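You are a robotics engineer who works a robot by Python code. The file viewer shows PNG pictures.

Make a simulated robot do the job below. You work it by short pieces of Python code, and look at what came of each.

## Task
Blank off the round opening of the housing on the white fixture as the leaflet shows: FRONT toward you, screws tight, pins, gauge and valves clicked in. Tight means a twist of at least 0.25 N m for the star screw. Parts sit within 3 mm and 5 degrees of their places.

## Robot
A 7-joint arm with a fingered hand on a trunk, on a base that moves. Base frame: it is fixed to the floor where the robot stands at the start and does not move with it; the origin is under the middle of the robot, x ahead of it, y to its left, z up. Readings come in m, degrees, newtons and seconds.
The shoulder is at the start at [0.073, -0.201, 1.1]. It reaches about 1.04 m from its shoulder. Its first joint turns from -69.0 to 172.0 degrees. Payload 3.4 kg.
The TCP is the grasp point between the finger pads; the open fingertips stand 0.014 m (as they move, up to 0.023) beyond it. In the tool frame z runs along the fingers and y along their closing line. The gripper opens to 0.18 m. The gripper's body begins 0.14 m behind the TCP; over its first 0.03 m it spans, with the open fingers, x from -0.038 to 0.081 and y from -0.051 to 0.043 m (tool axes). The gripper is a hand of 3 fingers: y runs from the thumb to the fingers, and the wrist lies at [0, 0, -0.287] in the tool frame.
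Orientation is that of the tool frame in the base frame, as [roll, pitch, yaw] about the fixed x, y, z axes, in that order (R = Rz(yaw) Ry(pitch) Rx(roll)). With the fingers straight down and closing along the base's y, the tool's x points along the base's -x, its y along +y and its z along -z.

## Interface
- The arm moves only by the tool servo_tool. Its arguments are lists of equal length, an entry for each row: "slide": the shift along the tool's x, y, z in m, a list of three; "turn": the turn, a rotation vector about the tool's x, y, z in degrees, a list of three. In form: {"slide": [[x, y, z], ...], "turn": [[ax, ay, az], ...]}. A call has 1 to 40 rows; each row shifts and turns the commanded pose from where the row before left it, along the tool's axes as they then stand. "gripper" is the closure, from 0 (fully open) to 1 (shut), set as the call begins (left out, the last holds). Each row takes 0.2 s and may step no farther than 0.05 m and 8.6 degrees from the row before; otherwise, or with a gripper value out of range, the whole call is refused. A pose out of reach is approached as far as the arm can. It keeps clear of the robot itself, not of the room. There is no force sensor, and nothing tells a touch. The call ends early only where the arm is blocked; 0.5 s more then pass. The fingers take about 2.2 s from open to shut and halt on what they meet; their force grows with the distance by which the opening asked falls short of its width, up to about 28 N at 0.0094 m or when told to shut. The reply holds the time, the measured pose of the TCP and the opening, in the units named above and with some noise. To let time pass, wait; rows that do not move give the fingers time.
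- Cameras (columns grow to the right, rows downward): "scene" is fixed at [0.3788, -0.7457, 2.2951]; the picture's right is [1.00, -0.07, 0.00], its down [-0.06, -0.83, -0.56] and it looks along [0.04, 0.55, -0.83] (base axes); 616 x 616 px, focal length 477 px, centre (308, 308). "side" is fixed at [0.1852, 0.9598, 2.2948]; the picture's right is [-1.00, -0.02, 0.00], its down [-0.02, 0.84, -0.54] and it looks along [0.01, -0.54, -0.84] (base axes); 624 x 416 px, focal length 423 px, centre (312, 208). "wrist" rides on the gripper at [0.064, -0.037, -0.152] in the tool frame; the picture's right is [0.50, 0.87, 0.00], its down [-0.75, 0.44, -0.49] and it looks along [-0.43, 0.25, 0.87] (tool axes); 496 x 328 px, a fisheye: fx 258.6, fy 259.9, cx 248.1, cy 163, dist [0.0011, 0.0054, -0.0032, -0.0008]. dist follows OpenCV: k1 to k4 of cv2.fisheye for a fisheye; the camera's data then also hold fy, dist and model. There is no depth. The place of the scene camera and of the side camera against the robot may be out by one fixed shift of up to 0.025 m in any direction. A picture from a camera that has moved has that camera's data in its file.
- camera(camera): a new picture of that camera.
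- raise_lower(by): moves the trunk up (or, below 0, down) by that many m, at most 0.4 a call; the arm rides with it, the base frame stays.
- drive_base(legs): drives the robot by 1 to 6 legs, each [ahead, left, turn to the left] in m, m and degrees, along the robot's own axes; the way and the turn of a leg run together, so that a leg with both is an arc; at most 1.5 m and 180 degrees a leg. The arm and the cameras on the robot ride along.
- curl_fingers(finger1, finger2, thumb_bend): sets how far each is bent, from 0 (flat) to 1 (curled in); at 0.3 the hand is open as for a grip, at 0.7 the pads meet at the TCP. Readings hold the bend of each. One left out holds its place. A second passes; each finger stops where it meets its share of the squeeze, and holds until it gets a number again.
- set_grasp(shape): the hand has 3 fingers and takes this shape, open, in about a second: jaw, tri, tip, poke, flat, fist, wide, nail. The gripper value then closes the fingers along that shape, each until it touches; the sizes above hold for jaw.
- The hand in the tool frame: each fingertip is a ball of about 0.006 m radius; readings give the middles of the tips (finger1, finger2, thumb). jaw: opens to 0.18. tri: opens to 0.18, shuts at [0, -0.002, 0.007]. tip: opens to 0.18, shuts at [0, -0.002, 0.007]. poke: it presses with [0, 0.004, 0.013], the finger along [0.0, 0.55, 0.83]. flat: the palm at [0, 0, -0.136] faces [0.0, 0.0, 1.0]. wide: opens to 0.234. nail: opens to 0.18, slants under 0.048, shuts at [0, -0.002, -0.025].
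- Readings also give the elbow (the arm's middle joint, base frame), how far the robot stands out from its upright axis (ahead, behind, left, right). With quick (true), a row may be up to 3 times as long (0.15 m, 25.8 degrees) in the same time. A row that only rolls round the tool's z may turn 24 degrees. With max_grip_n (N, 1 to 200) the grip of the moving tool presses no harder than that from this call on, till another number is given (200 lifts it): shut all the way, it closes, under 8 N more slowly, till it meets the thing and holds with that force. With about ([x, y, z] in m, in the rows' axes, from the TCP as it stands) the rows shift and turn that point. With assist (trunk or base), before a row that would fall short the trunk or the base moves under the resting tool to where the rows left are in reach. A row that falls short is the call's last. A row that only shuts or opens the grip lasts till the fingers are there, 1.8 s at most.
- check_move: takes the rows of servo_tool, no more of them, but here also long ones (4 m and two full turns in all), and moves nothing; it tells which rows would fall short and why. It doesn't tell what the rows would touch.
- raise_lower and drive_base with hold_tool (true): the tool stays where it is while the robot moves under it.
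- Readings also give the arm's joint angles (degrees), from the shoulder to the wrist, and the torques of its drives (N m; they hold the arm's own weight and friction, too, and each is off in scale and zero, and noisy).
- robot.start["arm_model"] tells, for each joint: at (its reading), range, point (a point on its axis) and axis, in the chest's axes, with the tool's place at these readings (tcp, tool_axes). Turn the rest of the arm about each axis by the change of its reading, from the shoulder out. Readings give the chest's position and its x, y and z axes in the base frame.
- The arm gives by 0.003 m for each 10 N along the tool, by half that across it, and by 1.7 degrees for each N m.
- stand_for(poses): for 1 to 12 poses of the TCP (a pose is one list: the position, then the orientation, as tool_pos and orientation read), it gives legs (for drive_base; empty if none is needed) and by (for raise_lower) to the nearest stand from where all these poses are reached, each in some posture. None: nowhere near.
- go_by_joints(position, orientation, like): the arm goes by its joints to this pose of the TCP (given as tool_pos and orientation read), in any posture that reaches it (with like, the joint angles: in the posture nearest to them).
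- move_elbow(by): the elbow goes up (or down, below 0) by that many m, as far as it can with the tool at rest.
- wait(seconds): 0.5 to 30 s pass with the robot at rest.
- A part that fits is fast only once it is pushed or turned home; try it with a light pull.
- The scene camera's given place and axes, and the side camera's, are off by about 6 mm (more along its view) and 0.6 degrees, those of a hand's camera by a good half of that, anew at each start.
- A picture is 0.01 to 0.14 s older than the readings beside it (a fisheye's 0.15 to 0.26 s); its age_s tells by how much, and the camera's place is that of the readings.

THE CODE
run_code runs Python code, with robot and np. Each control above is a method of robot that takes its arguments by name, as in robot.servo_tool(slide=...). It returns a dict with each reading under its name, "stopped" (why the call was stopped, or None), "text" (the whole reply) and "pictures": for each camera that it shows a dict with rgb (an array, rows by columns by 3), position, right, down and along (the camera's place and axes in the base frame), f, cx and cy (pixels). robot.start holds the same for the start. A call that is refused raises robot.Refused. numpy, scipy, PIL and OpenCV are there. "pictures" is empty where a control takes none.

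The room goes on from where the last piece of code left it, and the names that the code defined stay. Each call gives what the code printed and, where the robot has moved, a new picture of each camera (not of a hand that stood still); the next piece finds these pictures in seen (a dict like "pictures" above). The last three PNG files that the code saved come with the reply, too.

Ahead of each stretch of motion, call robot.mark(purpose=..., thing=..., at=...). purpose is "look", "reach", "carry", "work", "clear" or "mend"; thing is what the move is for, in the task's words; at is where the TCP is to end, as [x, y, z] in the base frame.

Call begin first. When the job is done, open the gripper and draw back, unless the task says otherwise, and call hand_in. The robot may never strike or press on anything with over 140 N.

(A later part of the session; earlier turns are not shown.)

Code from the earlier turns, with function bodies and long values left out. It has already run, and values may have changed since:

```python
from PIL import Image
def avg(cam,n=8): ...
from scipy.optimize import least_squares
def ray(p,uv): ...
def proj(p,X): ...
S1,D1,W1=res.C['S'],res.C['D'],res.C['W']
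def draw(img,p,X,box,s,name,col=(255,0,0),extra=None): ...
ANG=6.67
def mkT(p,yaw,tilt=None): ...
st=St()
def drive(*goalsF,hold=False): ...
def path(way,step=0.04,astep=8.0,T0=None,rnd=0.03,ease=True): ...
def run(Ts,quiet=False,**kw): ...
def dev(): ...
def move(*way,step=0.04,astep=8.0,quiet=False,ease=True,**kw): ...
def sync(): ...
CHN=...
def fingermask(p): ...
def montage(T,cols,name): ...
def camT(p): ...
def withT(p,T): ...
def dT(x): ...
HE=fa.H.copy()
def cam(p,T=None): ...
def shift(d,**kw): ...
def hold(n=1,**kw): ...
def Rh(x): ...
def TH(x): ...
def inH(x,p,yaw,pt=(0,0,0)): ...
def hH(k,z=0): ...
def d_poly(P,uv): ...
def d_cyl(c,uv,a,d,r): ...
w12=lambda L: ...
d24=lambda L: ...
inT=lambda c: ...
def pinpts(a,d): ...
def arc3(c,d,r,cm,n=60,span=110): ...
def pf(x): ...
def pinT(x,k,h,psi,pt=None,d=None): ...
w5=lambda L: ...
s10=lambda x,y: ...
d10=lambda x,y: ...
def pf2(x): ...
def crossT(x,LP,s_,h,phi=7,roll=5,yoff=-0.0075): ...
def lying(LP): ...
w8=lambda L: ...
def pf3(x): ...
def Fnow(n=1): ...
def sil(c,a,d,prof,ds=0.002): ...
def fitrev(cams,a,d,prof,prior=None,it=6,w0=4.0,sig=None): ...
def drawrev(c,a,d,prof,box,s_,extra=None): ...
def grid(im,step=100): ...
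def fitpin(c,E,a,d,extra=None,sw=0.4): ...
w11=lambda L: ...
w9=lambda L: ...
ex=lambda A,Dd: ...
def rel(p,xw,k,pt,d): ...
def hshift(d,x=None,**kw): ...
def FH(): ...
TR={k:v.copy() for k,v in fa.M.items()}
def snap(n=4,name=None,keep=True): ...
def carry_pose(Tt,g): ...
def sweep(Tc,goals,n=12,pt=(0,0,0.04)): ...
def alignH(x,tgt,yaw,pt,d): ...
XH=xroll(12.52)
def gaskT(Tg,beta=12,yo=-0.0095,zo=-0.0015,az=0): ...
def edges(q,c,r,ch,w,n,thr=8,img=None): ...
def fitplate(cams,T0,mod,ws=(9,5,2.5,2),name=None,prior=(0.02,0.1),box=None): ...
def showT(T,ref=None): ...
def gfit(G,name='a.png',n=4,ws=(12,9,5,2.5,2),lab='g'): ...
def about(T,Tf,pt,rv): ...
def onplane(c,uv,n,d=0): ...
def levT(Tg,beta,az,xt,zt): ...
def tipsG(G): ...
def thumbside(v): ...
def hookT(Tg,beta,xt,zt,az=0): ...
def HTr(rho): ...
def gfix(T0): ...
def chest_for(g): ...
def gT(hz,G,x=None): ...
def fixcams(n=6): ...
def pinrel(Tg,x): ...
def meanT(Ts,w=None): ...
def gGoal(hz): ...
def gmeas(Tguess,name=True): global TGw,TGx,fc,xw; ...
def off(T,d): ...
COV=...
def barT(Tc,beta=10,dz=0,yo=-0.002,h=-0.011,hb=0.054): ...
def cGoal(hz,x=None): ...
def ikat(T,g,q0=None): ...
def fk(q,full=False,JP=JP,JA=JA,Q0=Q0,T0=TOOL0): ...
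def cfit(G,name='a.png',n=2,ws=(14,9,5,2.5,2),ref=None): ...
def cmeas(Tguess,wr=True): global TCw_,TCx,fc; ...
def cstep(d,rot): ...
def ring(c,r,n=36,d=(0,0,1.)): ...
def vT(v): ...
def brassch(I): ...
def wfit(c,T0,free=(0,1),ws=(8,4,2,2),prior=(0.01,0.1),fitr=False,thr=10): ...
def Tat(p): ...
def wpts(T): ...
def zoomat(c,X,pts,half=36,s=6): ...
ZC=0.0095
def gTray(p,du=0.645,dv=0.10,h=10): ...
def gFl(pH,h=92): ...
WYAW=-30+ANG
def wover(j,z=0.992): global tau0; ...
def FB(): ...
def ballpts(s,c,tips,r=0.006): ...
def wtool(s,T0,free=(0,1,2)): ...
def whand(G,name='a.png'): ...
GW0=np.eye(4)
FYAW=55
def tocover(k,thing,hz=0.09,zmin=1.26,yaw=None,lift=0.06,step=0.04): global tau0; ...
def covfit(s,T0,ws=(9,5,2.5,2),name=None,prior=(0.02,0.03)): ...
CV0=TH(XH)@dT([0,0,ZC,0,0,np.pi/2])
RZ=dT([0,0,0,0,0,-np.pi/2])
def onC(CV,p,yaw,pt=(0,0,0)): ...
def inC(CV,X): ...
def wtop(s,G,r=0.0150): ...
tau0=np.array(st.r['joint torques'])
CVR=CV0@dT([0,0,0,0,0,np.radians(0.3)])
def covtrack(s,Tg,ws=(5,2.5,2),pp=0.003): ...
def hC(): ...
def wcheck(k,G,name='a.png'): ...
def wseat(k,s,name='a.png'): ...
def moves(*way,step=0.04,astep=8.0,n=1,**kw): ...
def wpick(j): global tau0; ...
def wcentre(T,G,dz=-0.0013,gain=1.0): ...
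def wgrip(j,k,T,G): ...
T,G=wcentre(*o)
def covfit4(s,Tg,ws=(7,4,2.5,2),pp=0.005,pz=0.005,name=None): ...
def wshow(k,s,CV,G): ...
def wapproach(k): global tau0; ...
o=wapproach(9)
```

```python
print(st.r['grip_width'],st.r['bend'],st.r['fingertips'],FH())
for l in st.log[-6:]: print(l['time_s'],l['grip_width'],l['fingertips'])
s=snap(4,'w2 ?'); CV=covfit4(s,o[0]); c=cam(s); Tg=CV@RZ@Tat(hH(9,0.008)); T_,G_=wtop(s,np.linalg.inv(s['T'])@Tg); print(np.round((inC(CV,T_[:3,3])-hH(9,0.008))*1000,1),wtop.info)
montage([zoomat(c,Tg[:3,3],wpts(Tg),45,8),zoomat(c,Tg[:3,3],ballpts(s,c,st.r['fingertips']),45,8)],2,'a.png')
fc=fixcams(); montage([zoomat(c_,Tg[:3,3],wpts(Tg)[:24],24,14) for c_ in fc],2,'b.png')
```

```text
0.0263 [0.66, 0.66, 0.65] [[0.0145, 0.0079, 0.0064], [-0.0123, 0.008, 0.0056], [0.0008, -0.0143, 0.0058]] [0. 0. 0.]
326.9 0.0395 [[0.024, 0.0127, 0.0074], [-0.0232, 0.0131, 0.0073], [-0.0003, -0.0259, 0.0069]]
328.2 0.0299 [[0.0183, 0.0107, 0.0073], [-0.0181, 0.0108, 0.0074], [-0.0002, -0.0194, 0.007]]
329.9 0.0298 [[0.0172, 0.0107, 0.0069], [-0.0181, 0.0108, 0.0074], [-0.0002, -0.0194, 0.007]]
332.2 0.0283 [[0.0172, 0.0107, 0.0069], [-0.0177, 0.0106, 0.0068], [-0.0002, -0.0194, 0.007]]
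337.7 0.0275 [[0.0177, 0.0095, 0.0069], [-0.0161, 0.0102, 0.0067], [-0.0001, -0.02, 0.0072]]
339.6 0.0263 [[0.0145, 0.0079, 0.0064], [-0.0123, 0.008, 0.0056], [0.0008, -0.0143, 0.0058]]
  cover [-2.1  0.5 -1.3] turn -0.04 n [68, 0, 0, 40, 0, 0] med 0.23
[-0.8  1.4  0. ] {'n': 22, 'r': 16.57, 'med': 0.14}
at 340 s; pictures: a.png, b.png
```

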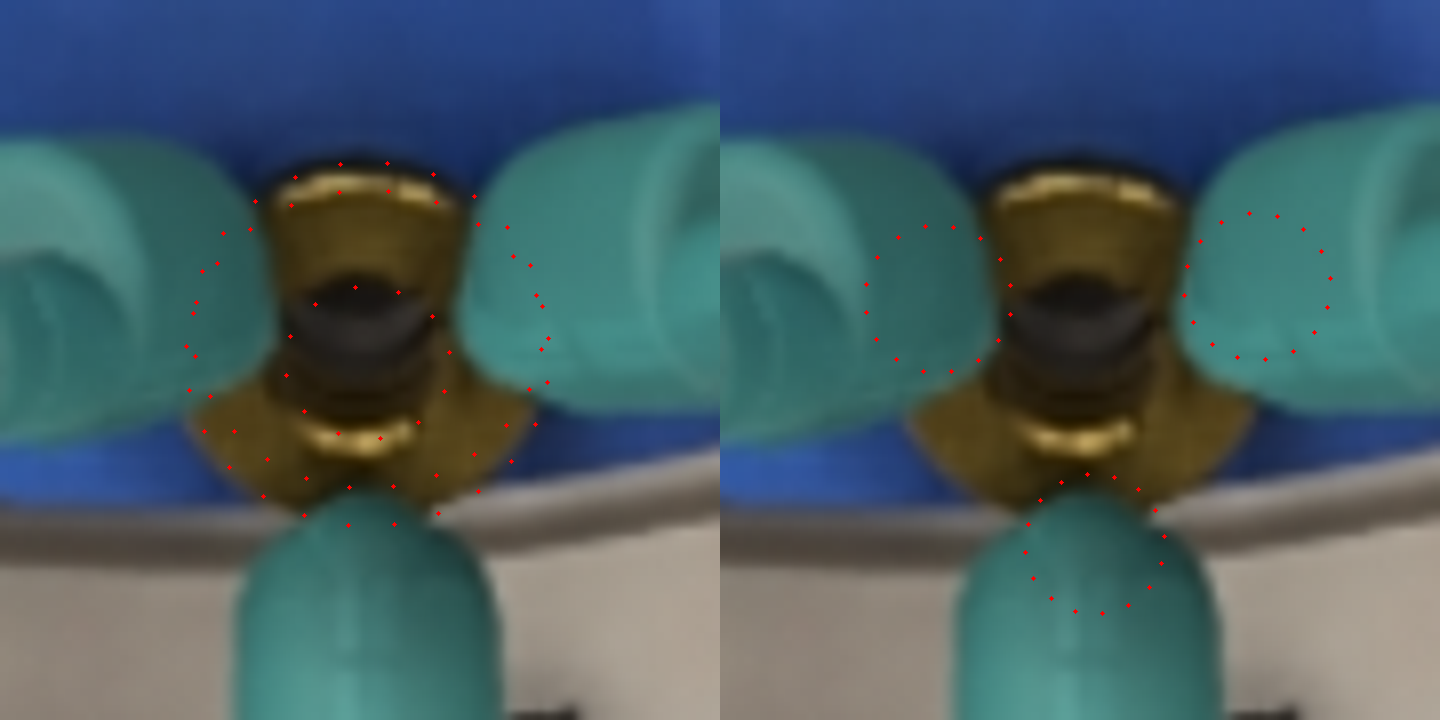

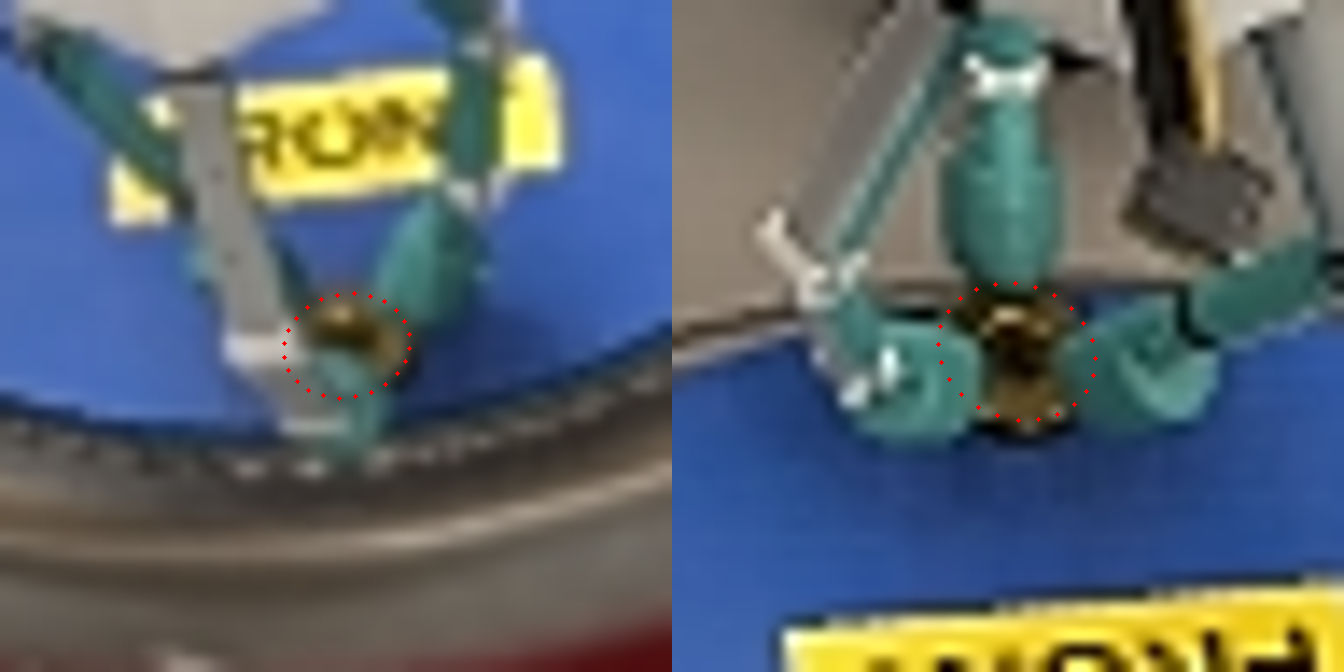

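```python
robot.mark(purpose='clear',thing='washer 2',at=(st.T[:3,3]+Rh(XH)[:,2]*0.11).round(3).tolist())
hold(2,gripper=0.765,quiet=True); print(st.r['fingertips'],FH().round(1),dev())
def wseat(k,s,CVg):
    CV=covfit4(s,CVg); c=cam(s); Tg=CV@RZ@Tat(hH(k,0.008)); T_,G_=wtop(s,np.linalg.inv(s['T'])@Tg)
    print('washer vs seat',np.round((inC(CV,T_[:3,3])-hH(k,0.008))*1000,1),wtop.info,'top in tool',np.round(G_[:3,3]*1000,1))
    return zoomat(c,T_[:3,3],wpts(Tg),45,8),zoomat(c,T_[:3,3],None,45,8)
s=snap(3,'w2 released'); montage(list(wseat(9,s,CV)),2,'a.png')
```

```text
[[0.0239, 0.0142, 0.0069], [-0.0241, 0.0142, 0.007], [0.0005, -0.028, 0.0073]] [-0.2 -1.4 -4. ] [ 0.79  0.81 -0.05 -0.13  0.23  0.01]
  cover [-1.9  0.6  1.2] turn -0.11 n [72, 0, 0, 40, 0, 0] med 0.21
washer vs seat [-0.3  1.   0. ] {'n': 60, 'r': 16.44, 'med': 0.16} top in tool [ 0.8 -1.2  7.9]
at 341 s; pictures: scene, wrist, side, a.png
```

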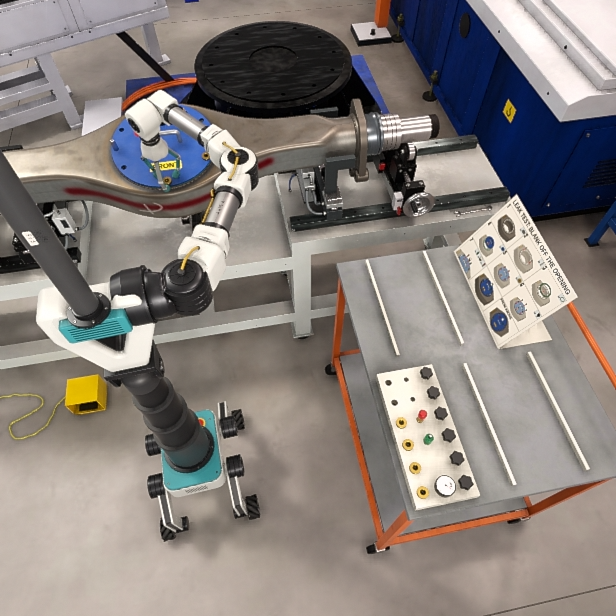

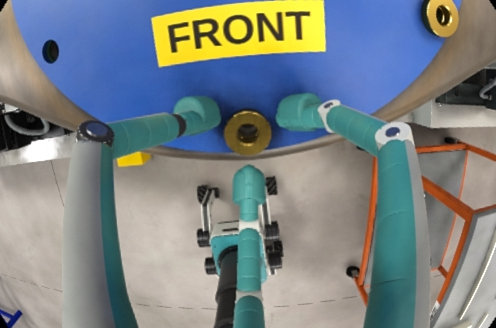

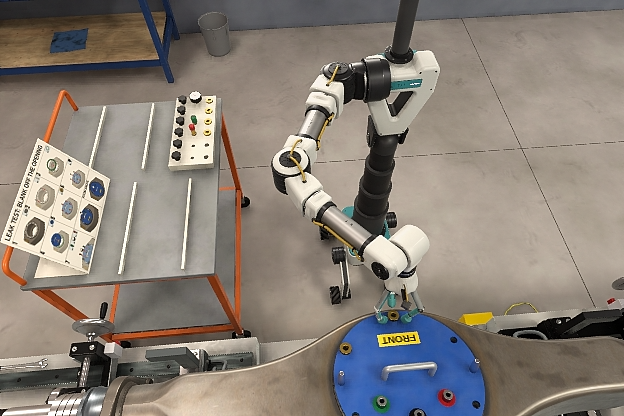

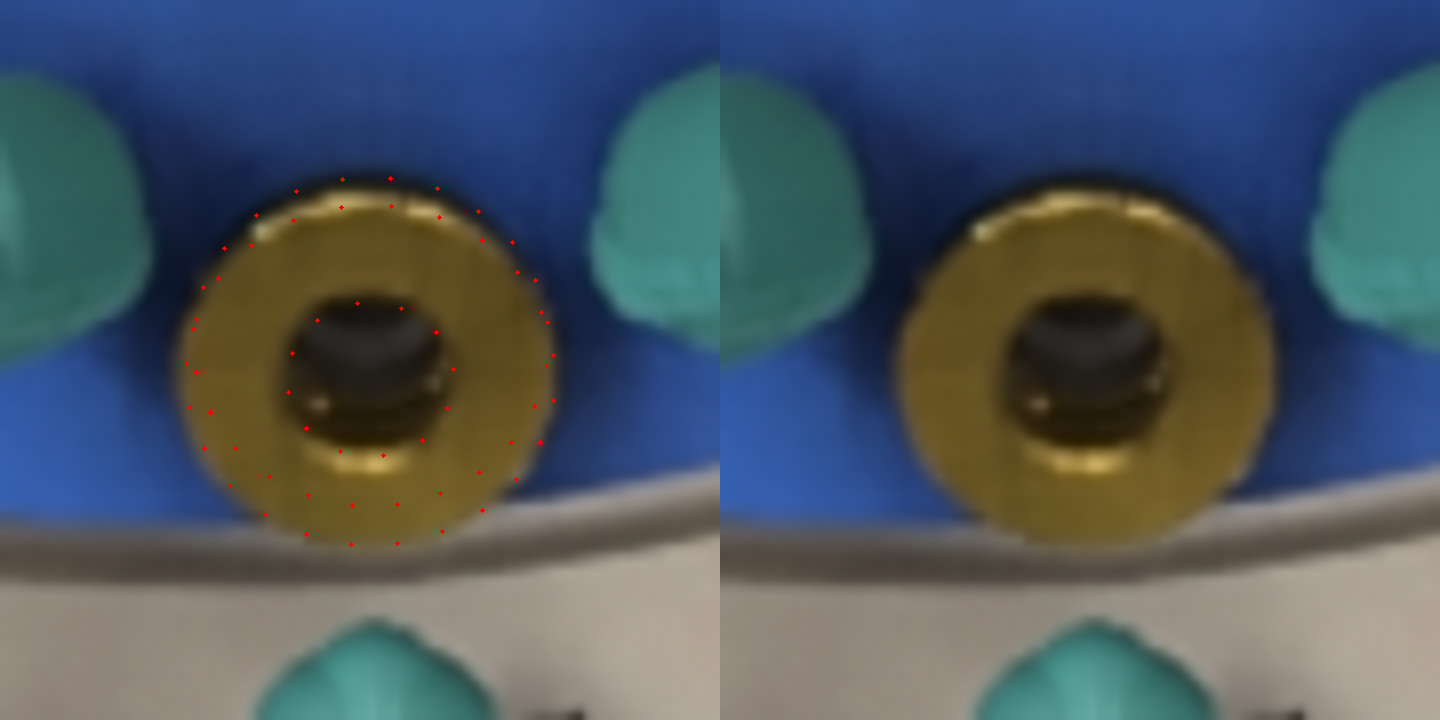

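```python
hshift([0,0,0.115],step=0.035,quiet=True)
s=snap(3,'w2 from above'); a_,b_=wseat(9,s,CVR); Image.fromarray(a_).save('b.png')
p=TR['w3']; robot.mark(purpose='reach',thing='washer 3',at=[round(p[0],3),round(p[1],3),0.945])
r=robot.set_grasp(shape='nail'); st.r=r; print(r['grip_width'],r['bend'],r['fingertips'])
drive(gTray(p)); sync()
moves(mkT([p[0]+0.0005,p[1],1.06],WYAW),mkT([p[0]+0.0005,p[1],1.01],WYAW),gripper=0.765,step=0.035); tau0=np.array(st.r['joint torques'])
print(st.r['grip_width'],st.r['bend'],st.r['fingertips'])
s=snap(3,'nail over w3'); c=cam(s)
draw(s['rgb'],c,ballpts(s,c,st.r['fingertips']),(60,40,436,328),4,'a.png')
d=avg('side',6); s2=avg('scene',6)
montage([zoomat(withT(d,camT(D1)),st.T[:3,3],None,40,10),zoomat(withT(s2,camT(S1)),st.T[:3,3],None,40,10)],2,'c.png')
```

```text
cover [ 1.2 -0.1  8.1] turn 1.41 n [72, 0, 0, 40, 18, 0] med 0.45
washer vs seat [-5.8 -1.1 -0. ] {'n': 60, 'r': 15.91, 'med': 0.14} top in tool [  1.8  -1.7 116. ]
0.179 [0.3, 0.3, 0.31] [[0.083, 0.0478, 0.0078], [-0.0829, 0.0479, 0.0074], [0.0001, -0.0956, 0.0078]]
base F [-0.0341 -1.0071] 12.93 None
0.0429 [0.66, 0.65, 0.48] [[0.0226, 0.0149, -0.0253], [-0.0237, 0.014, -0.0246], [0.0001, -0.0273, -0.0252]]
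at 350 s; pictures: scene, wrist, side, b.png, a.png, c.png
```

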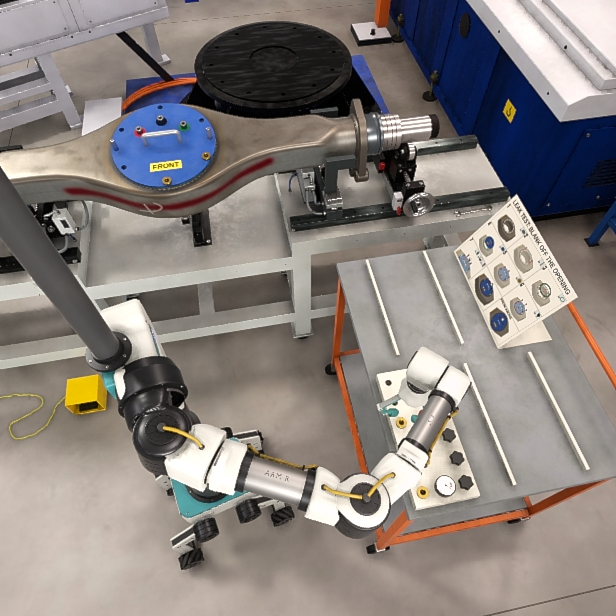

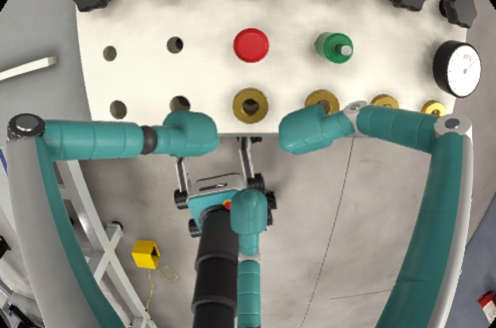

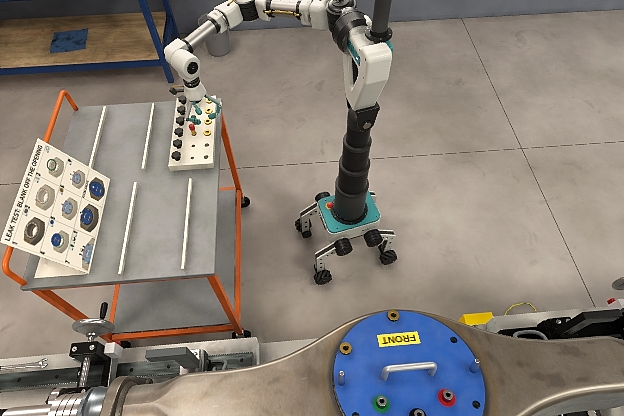

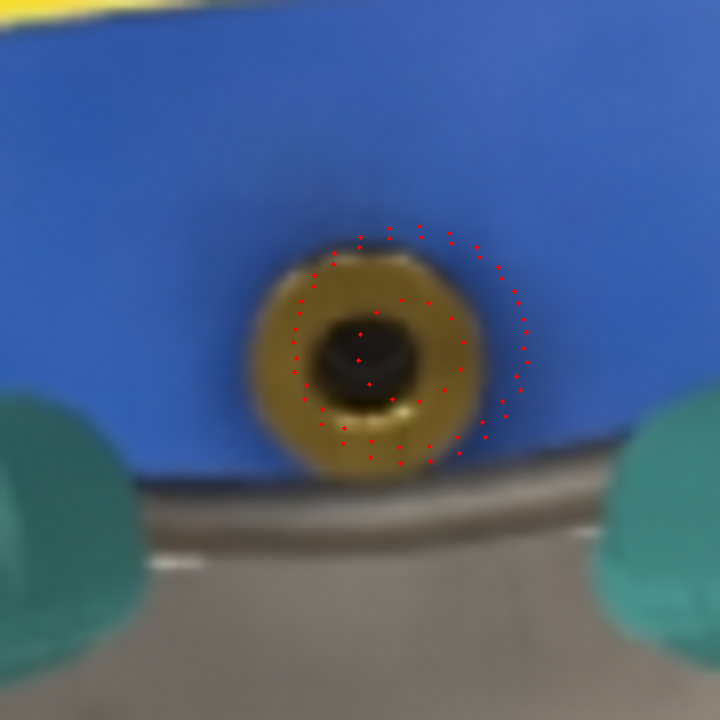

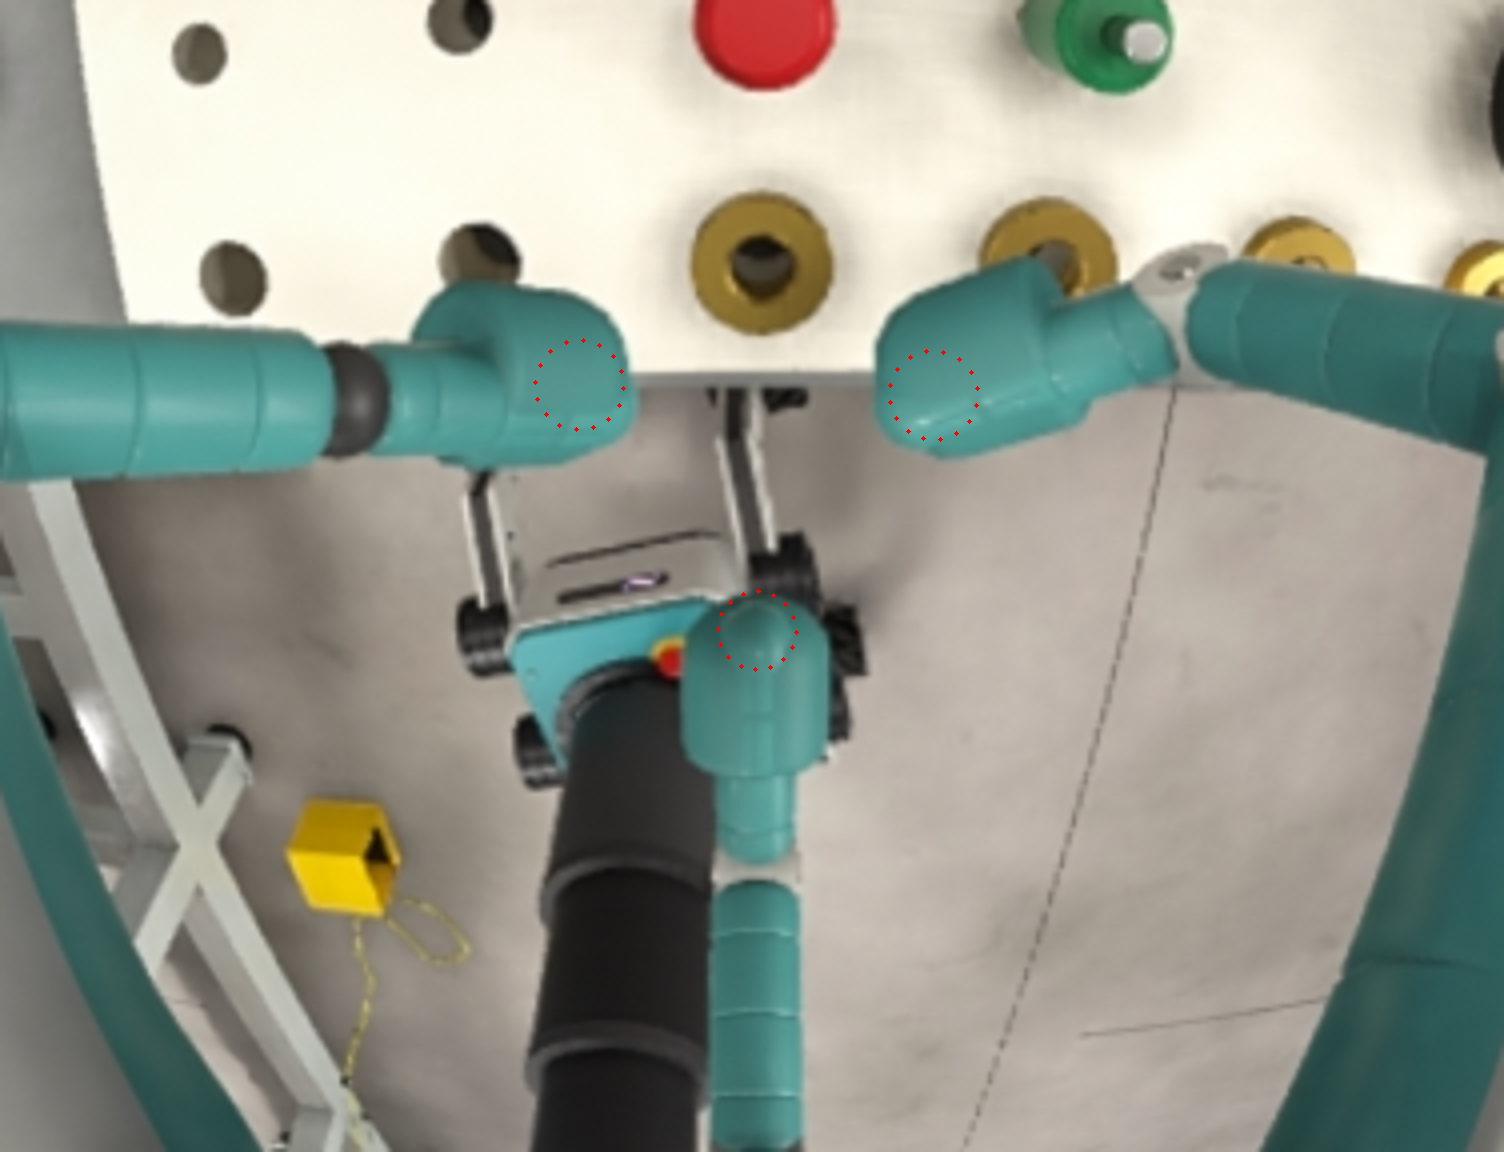

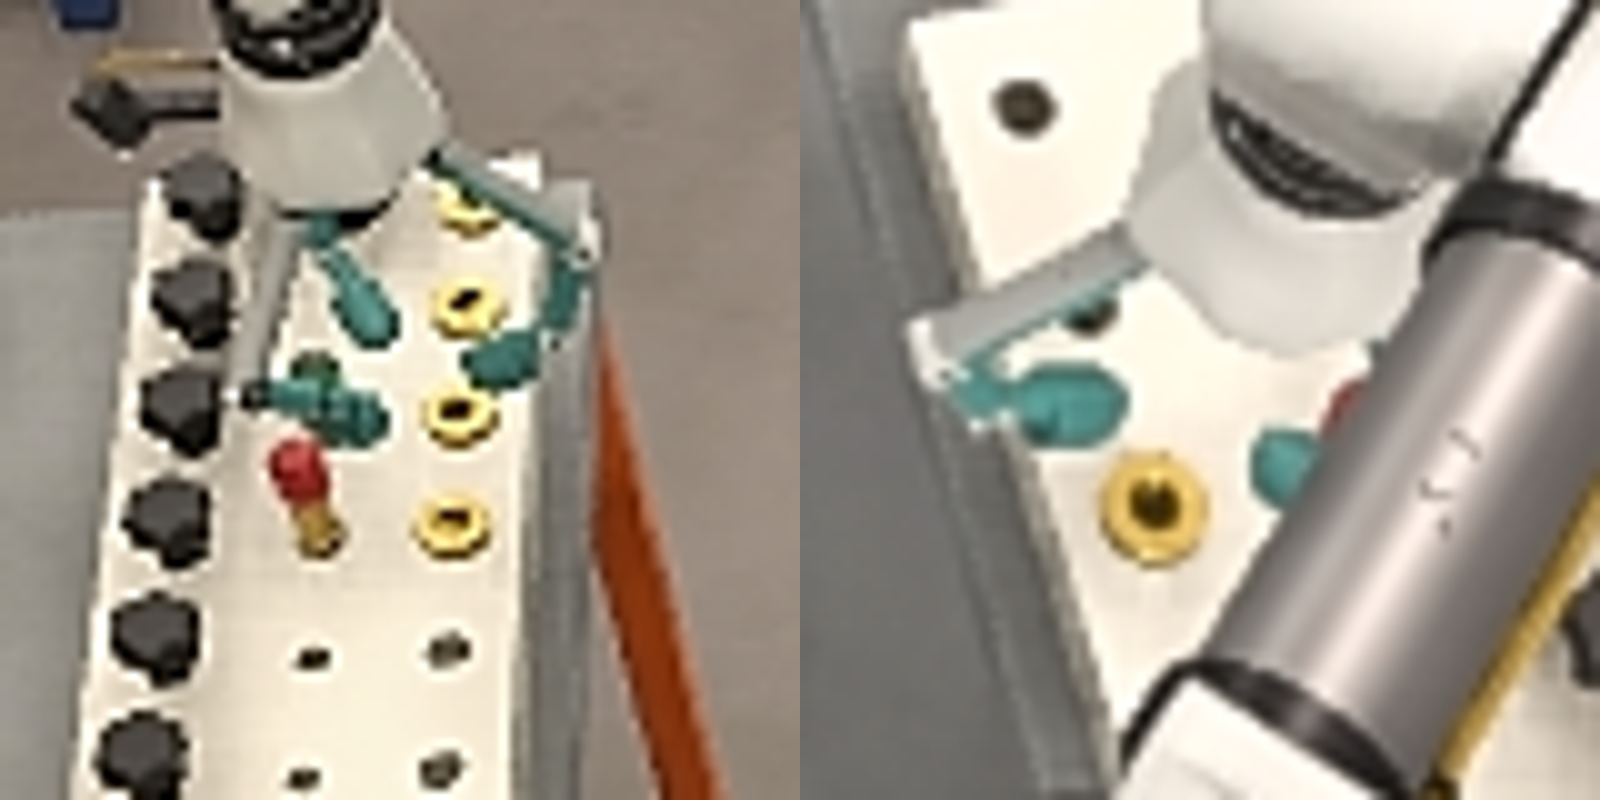

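```python
ct=withT(s,HE)
def onpl(uv,az):
    n=np.array([-np.sin(np.radians(az)),np.cos(np.radians(az)),0]); d=ray(ct,uv)[0]; t=-(ct['position']@n)/(d@n); X=ct['position']+d*t; return np.round([np.hypot(*X[:2])*1000,X[2]*1000],1)
print('thumb pad base',onpl((172,134),-90),'distal joint',onpl((149,140),-90),'knuckle',onpl((28,130),-90))
print('f1 distal joint',onpl((355,117),30),'knuckle',onpl((452,128),30))
draw(s['rgb'],c,None,(0,70,496,200),3,'a.png')
for k in ('w3',):
    T,G=wtool(s,Tat(np.r_[TR[k][:2],0.943])); print(T[:3,3]-TR[k],wfit.info)
```

```text
thumb pad base [ 42.6 -39.7] distal joint [ 49.9 -54.2] knuckle [ 90.8 -86.5]
f1 distal joint [ 60.2 -38.8] knuckle [ 86.4 -81.4]
[ 0.0006 -0.0017 -0.0025] {'n': 60, 'med': 0.12, 'r': 15.5, 'h': 7.5}
at 350 s; pictures: a.png
```

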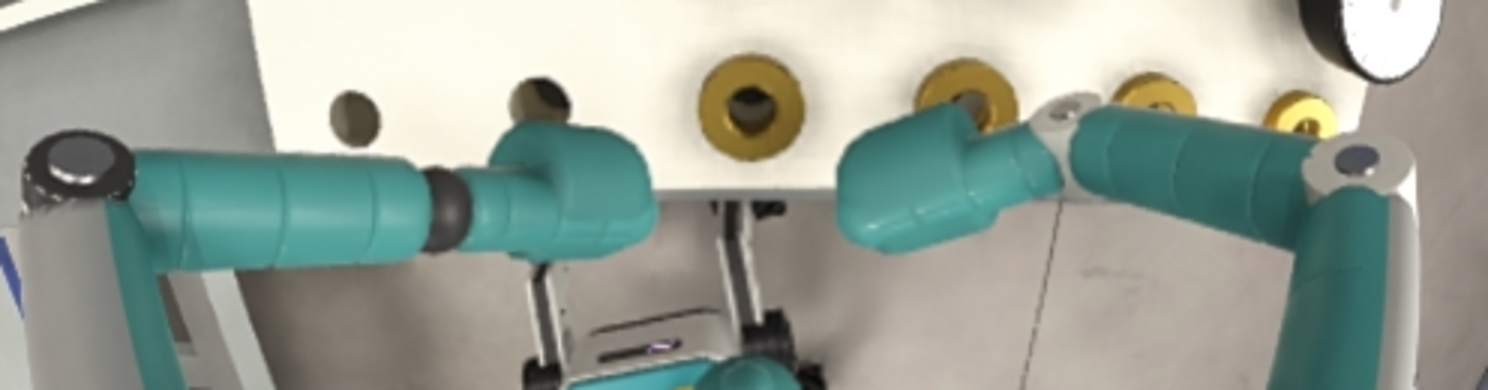

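```python
yw=0+ANG; p=TR['w3']
moves(mkT([p[0]+0.0005,p[1]-0.0005,0.965],yw),mkT([p[0]+0.0005,p[1]-0.0005,0.926],yw),step=0.025); tau0=np.array(st.r['joint torques'])
s=snap(3,'nail over w3'); T,G=wtool(s,Tat(np.r_[p[:2],0.943])); print('washer vs map',np.round((T[:3,3]-p)*1000,1),'in tool',np.round(G[:3,3]*1000,1),wfit.info,st.r['fingertips'],dev())
c=cam(s); Image.fromarray(zoomat(c,T[:3,3],np.vstack([wpts(T),ballpts(s,c,st.r['fingertips'])]),70,6)).save('a.png')
```

```text
washer vs map [ 1.6 -0.5 -0.3] in tool [  1.    0.1 -15.4] {'n': 60, 'med': 0.09, 'r': 15.5, 'h': 7.5} [[0.0234, 0.0137, -0.0254], [-0.0237, 0.014, -0.0246], [-0.0008, -0.0272, -0.024]] [-1.5  -0.59  0.8  -0.11  0.09 -0.07]
at 352 s; pictures: scene, wrist, side, a.png
```

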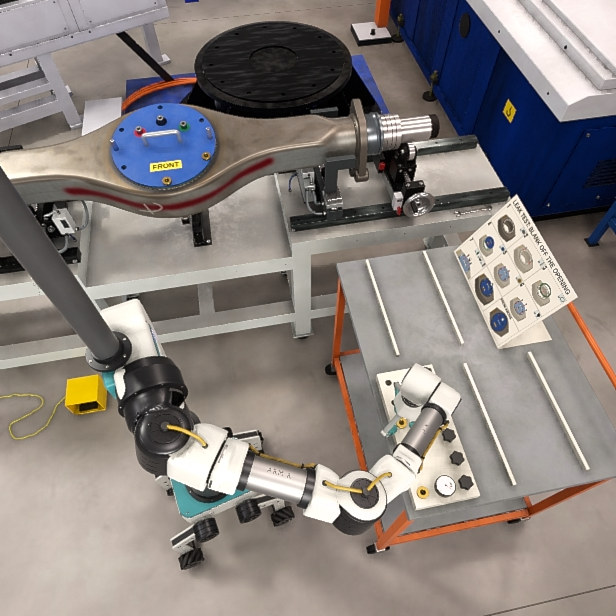

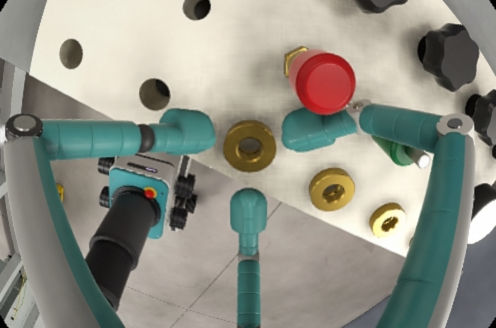

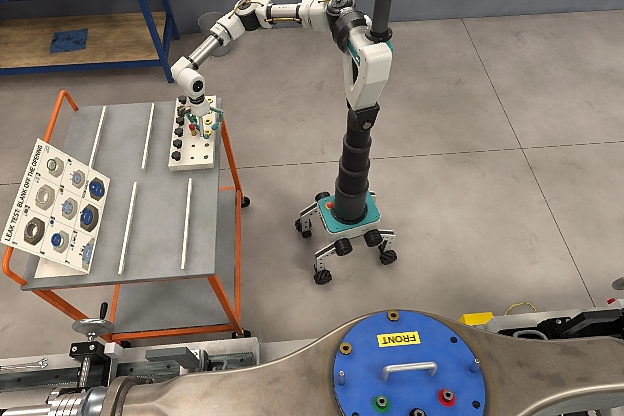

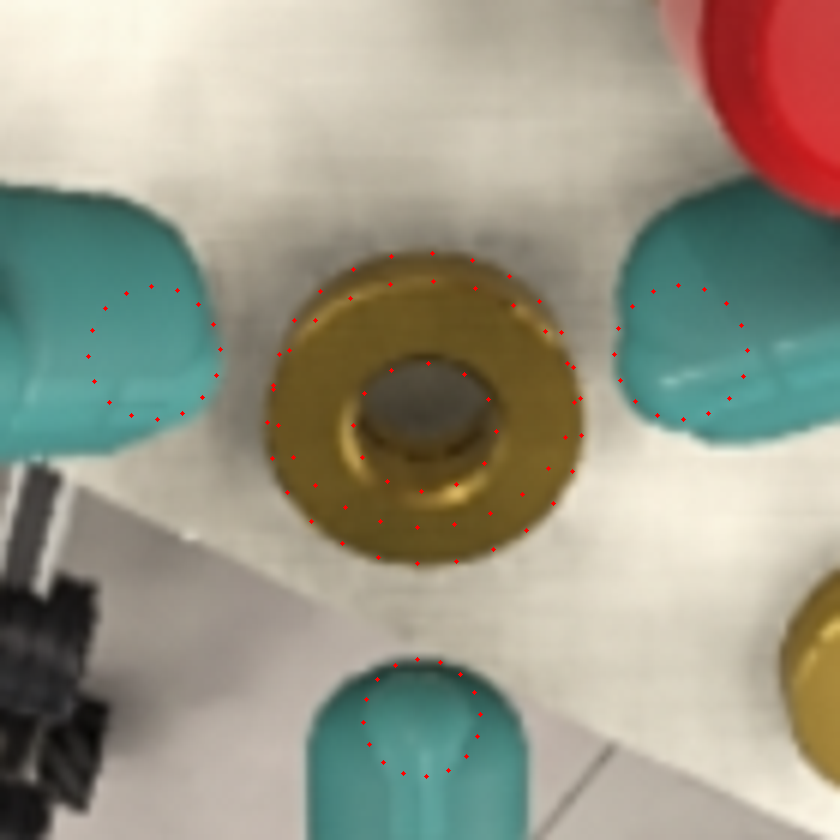

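```python
moves(mkT([st.T[0,3]+0.0004,st.T[1,3],0.9185],yw),step=0.004,n=0); print(st.T[2,3],FB().round(1),st.r['fingertips'])
for i in range(5):
    if FB()[2]>5: break
    shift([0,0,-0.0022],quiet=True); print(st.T[2,3].round(4),FB().round(1),st.r['fingertips'],dev()[:3])
s=snap(3,'nail at w3'); T,G=wtool(s,T); print('in tool',np.round(G[:3,3]*1000,1),wfit.info)
c=cam(s); Image.fromarray(zoomat(c,T[:3,3],np.vstack([wpts(T),ballpts(s,c,st.r['fingertips'])]),70,6)).save('a.png')
```

```text
0.9185 [ 0.4 -0.2  1. ] [[0.0234, 0.0137, -0.0254], [-0.0237, 0.014, -0.0246], [-0.0008, -0.0272, -0.024]]
0.9163 [ 0.2 -0.  -0.3] [[0.0234, 0.0137, -0.0254], [-0.0237, 0.014, -0.0246], [-0.0008, -0.0272, -0.024]] [-0.    0.41 -0.6 ]
0.9141 [0.8 0.3 0.7] [[0.0234, 0.0137, -0.0254], [-0.0237, 0.014, -0.0246], [-0.0002, -0.0273, -0.0251]] [0.3  0.61 1.6 ]
0.9119 [-0.   0.7  3.4] [[0.0234, 0.0137, -0.0254], [-0.0237, 0.014, -0.0246], [-0.0002, -0.0273, -0.0251]] [-0.3   1.51  2.  ]
0.9097 [0.5 0.1 7.3] [[0.0234, 0.0137, -0.0254], [-0.0237, 0.014, -0.0246], [0.0001, -0.0268, -0.0253]] [-0.2   1.41  3.8 ]
in tool [  0.2   0.2 -30. ] {'n': 59, 'med': 0.09, 'r': 15.5, 'h': 7.5}
at 355 s; pictures: scene, wrist, side, a.png
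```

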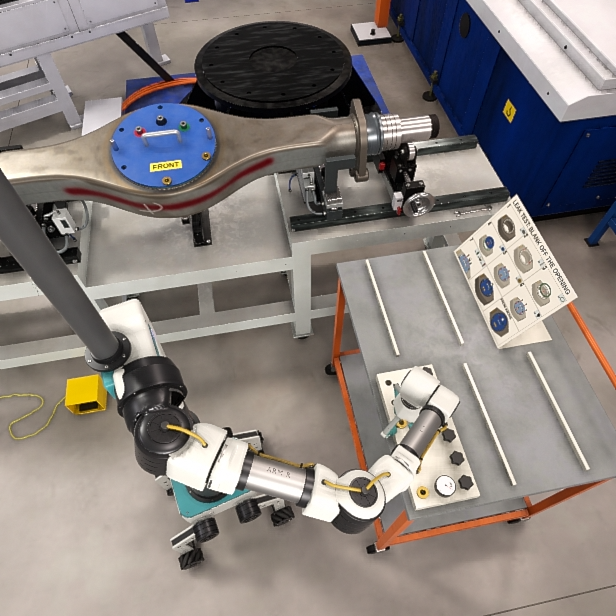

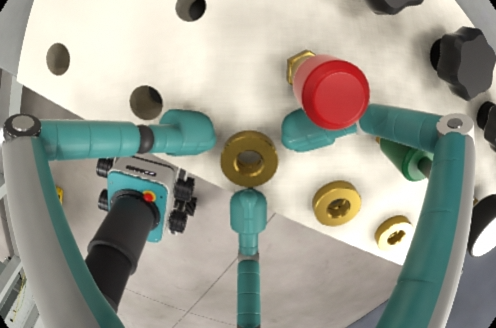

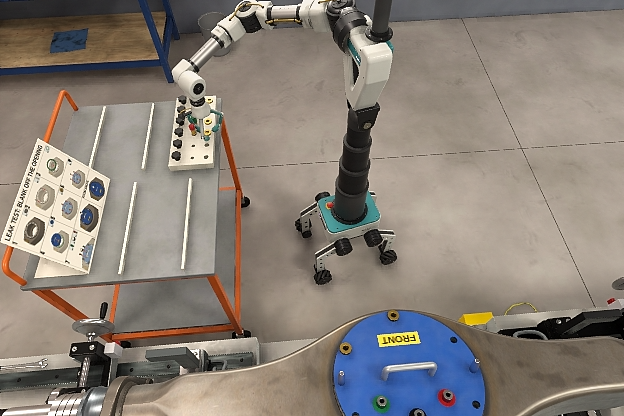

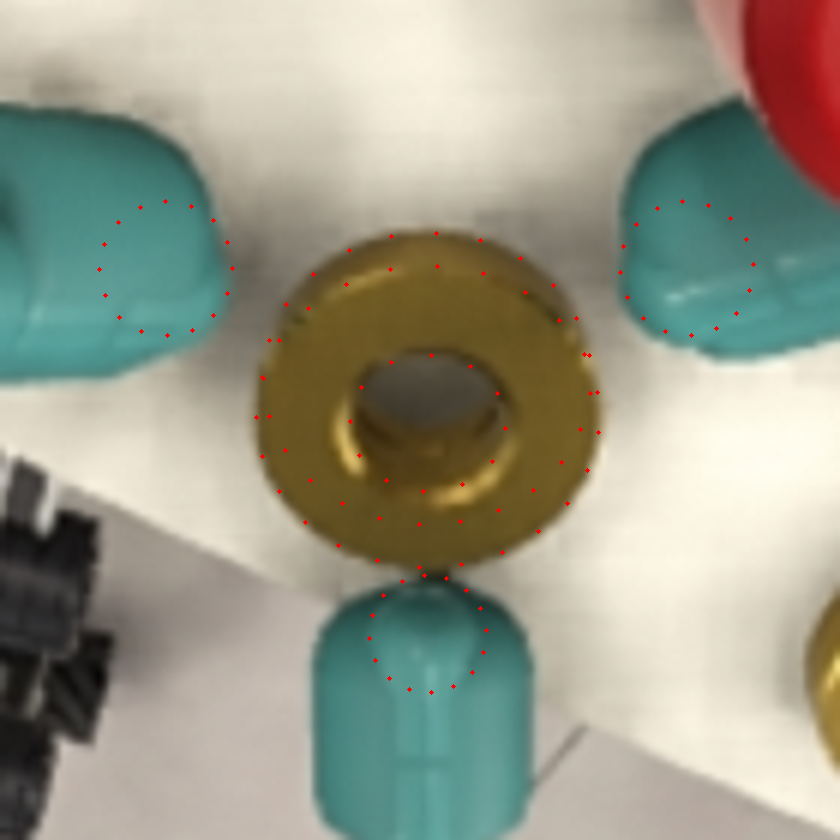

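```python
hold(3,gripper=1.0,max_grip_n=5,quiet=True); print('shut',st.r['time_s'],st.r['grip_width'],st.r['bend'],st.r['fingertips'],FB().round(1))
s=snap(3,'nail grip w3'); T1,G1=wtool(s,T); print('in tool',np.round(G1[:3,3]*1000,1),wfit.info)
c=cam(s); montage([zoomat(c,T1[:3,3],np.vstack([wpts(T1),ballpts(s,c,st.r['fingertips'])]),60,6),zoomat(c,T1[:3,3],None,60,6)],2,'a.png')
```

```text
shut 356.7 0.0303 [0.7, 0.7, 0.48] [[0.0179, 0.0095, -0.0259], [-0.0174, 0.0101, -0.0263], [0.0007, -0.0204, -0.0259]] [1.2 2.1 5.9]
in tool [  0.3   0.9 -30.7] {'n': 38, 'med': 0.07, 'r': 15.5, 'h': 7.5}
at 357 s; pictures: scene, wrist, side, a.png
```

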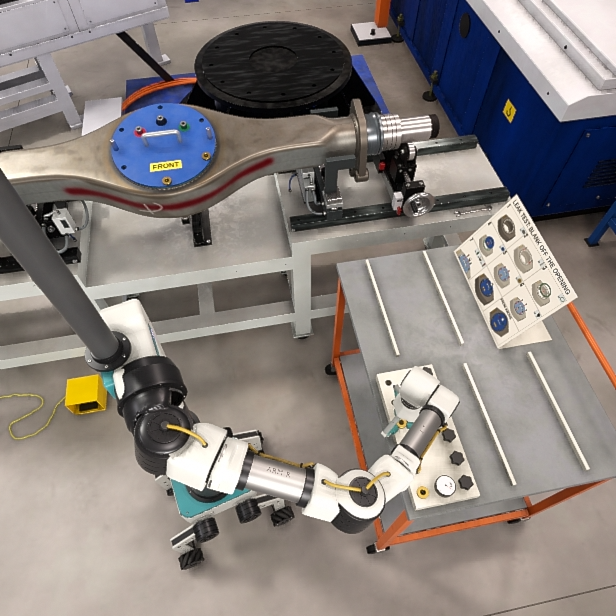

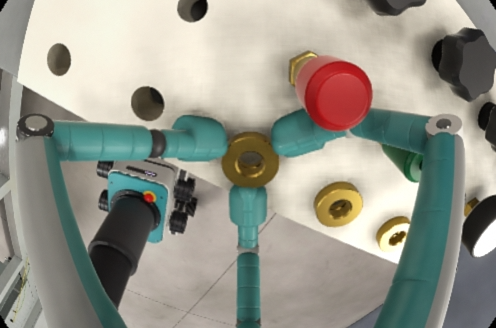

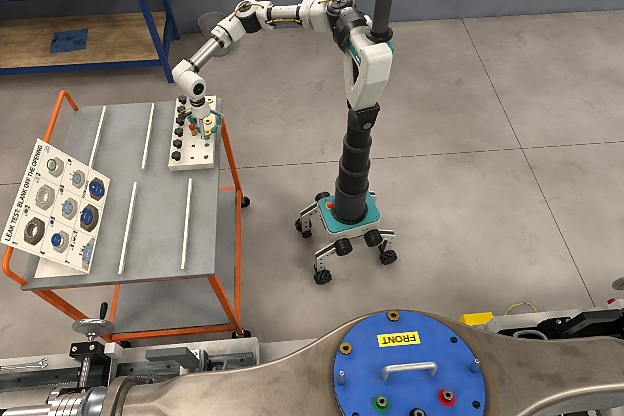

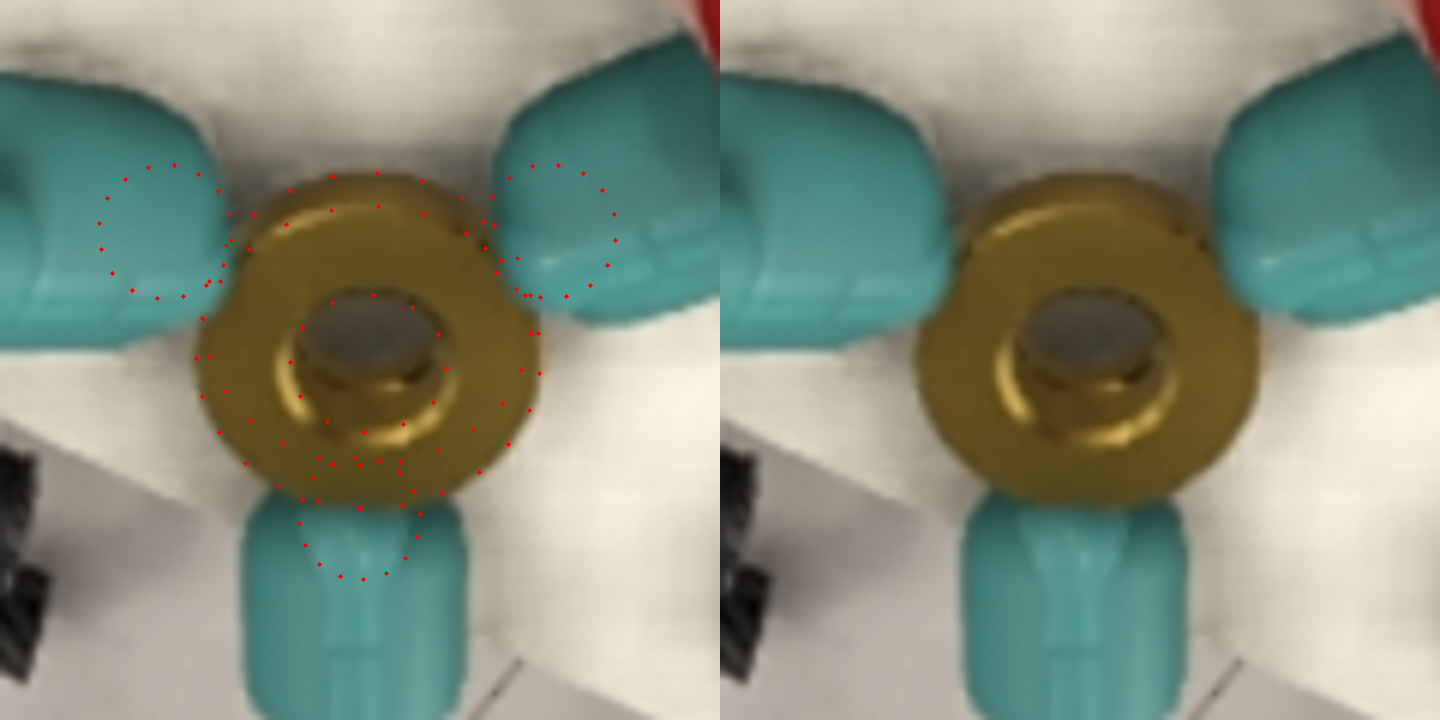

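```python
def raiseto(pH,yaw,pt,hz=0.10,zmin=1.265,lift=0.03,step=0.04,g=None):
    "raise the arm to the pose from which the drive ends over pH"
    g=gFl(pH) if g is None else g; Tt=inH(XH,np.array(pH)+[0,0,hz],yaw,pt); z=(Tt@np.r_[pt,1])[2]
    if z<zmin: Tt=inH(XH,np.array(pH)+[0,0,hz+(zmin-z)/0.976],yaw,pt)
    move(off(st.T,[0,0,lift]),carry_pose(Tt,g),step=step,quiet=True); return g
GN=GW0.copy(); GN[:3,3]=[0.0003,0.0005,-0.0307]
robot.mark(purpose='carry',thing='washer 3',at=inH(XH,hH(7,ZC+0.008),85,GN[:3,3])[:3,3].round(3).tolist())
run([off(st.T,[0,0,z]) for z in (0.006,0.014,0.022,0.030,0.042,0.058,0.07)],quiet=True); print('lifted',st.r['grip_width'],st.r['fingertips'])
s=snap(3,'w lifted'); T1,G1=wtool(s,s['T']@GN); print('in hand',np.round(G1[:3,3]*1000,1),wfit.info)
c=cam(s); montage([zoomat(c,T1[:3,3],wpts(s['T']@GN),60,6),zoomat(c,T1[:3,3],None,60,6)],2,'a.png')
```

```text
lifted 0.0291 [[0.018, 0.0106, -0.0249], [-0.0178, 0.0103, -0.0253], [0.0006, -0.0195, -0.0254]]
in hand [  0.1   0.9 -30.4] {'n': 37, 'med': 0.11, 'r': 15.5, 'h': 7.5}
at 359 s; pictures: scene, wrist, side, a.png
```

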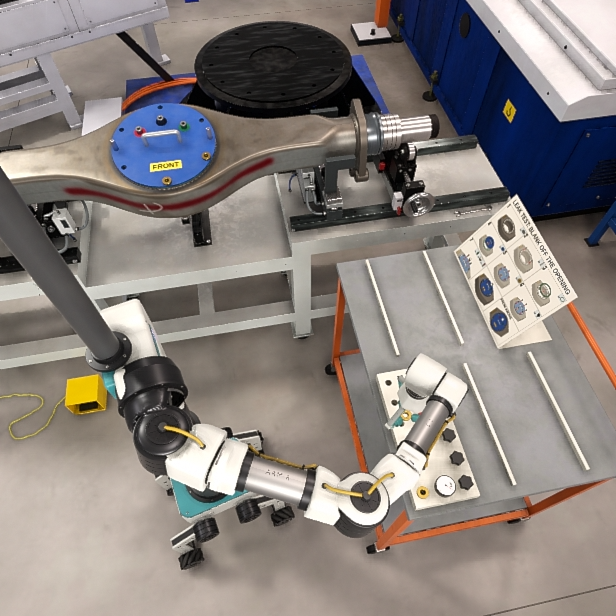

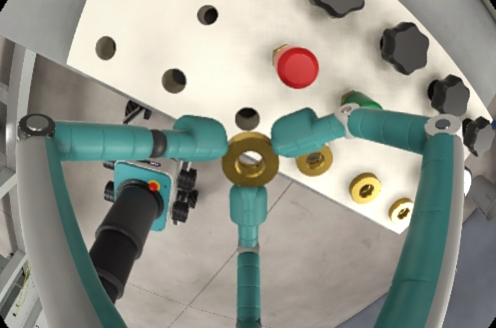

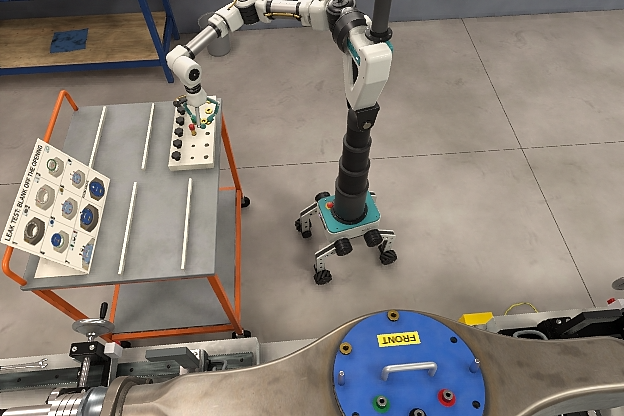

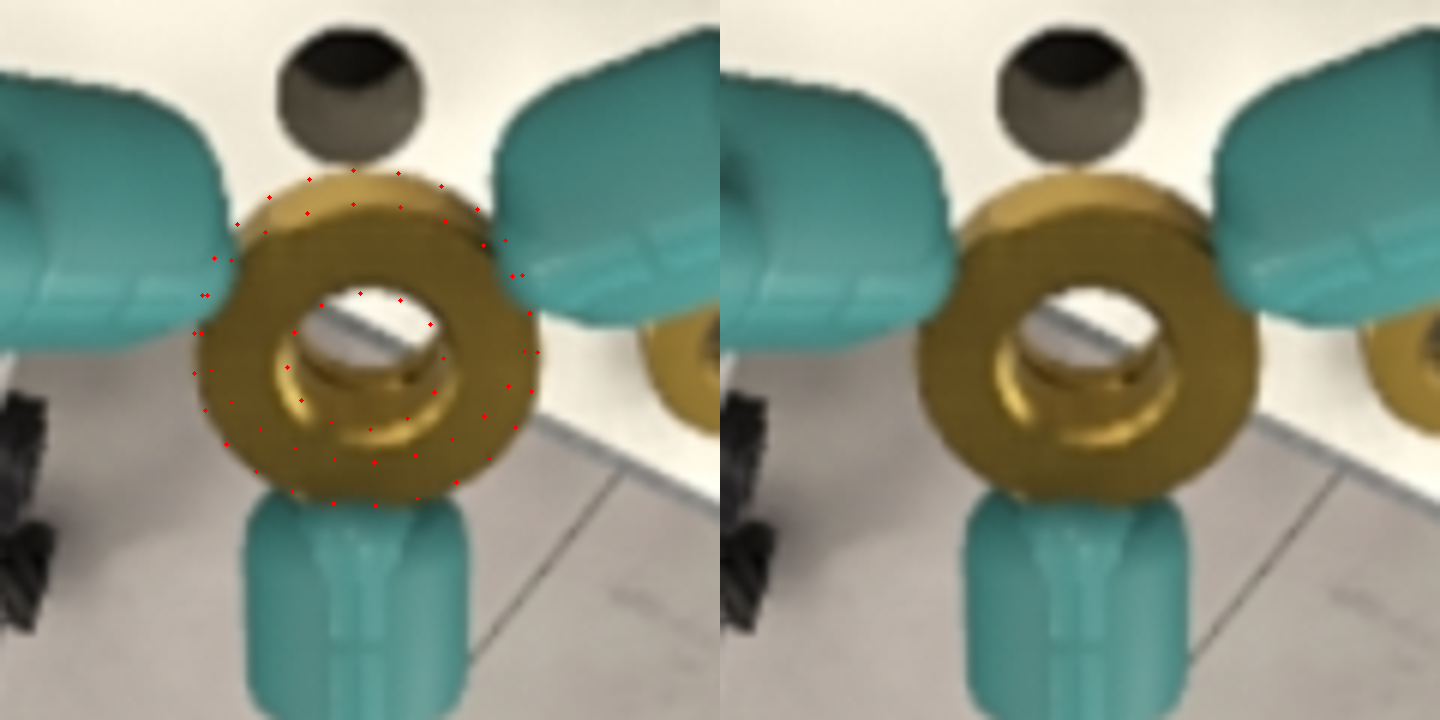

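```python
GN[:3,3]=G1[:3,3]
g=raiseto(hH(7,ZC),85,GN[:3,3]); print(st.r['grip_width'],st.r['bend'],st.r['fingertips'],st.r['joint angles'])
s=snap(3,'w raised'); T_,G_=wtop(s,GN); print('top fit',np.round(G_[:3,3]*1000,1),wtop.info)
c=cam(s); montage([zoomat(c,T_[:3,3],wpts(s['T']@GN),60,6),zoomat(c,T_[:3,3],None,60,6)],2,'a.png'); print(np.round(sweep(st.T,[g],6,pt=(0,0,-0.018)),2))
```

```text
0.0291 [0.69, 0.69, 0.48] [[0.018, 0.0106, -0.0249], [-0.017, 0.0115, -0.0249], [0.0006, -0.0195, -0.0254]] [100.2, 25.0, -86.2, 66.1, -93.6, 92.1, -42.1]
top fit [ -0.    1.2 -30.4] {'n': 30, 'r': 15.41, 'med': 0.17}
[[ 0.6  -0.73  1.25 -0.61  0.31 -0.39]
 [ 0.52 -0.55  1.25 -0.55  0.31 -0.42]
 [ 0.4  -0.39  1.25 -0.51  0.28 -0.45]
 [ 0.24 -0.26  1.25 -0.49  0.23 -0.46]
 [ 0.06 -0.17  1.25 -0.5   0.15 -0.46]
 [-0.14 -0.12  1.25 -0.52  0.06 -0.46]]
at 361 s; pictures: scene, wrist, side, a.png
```

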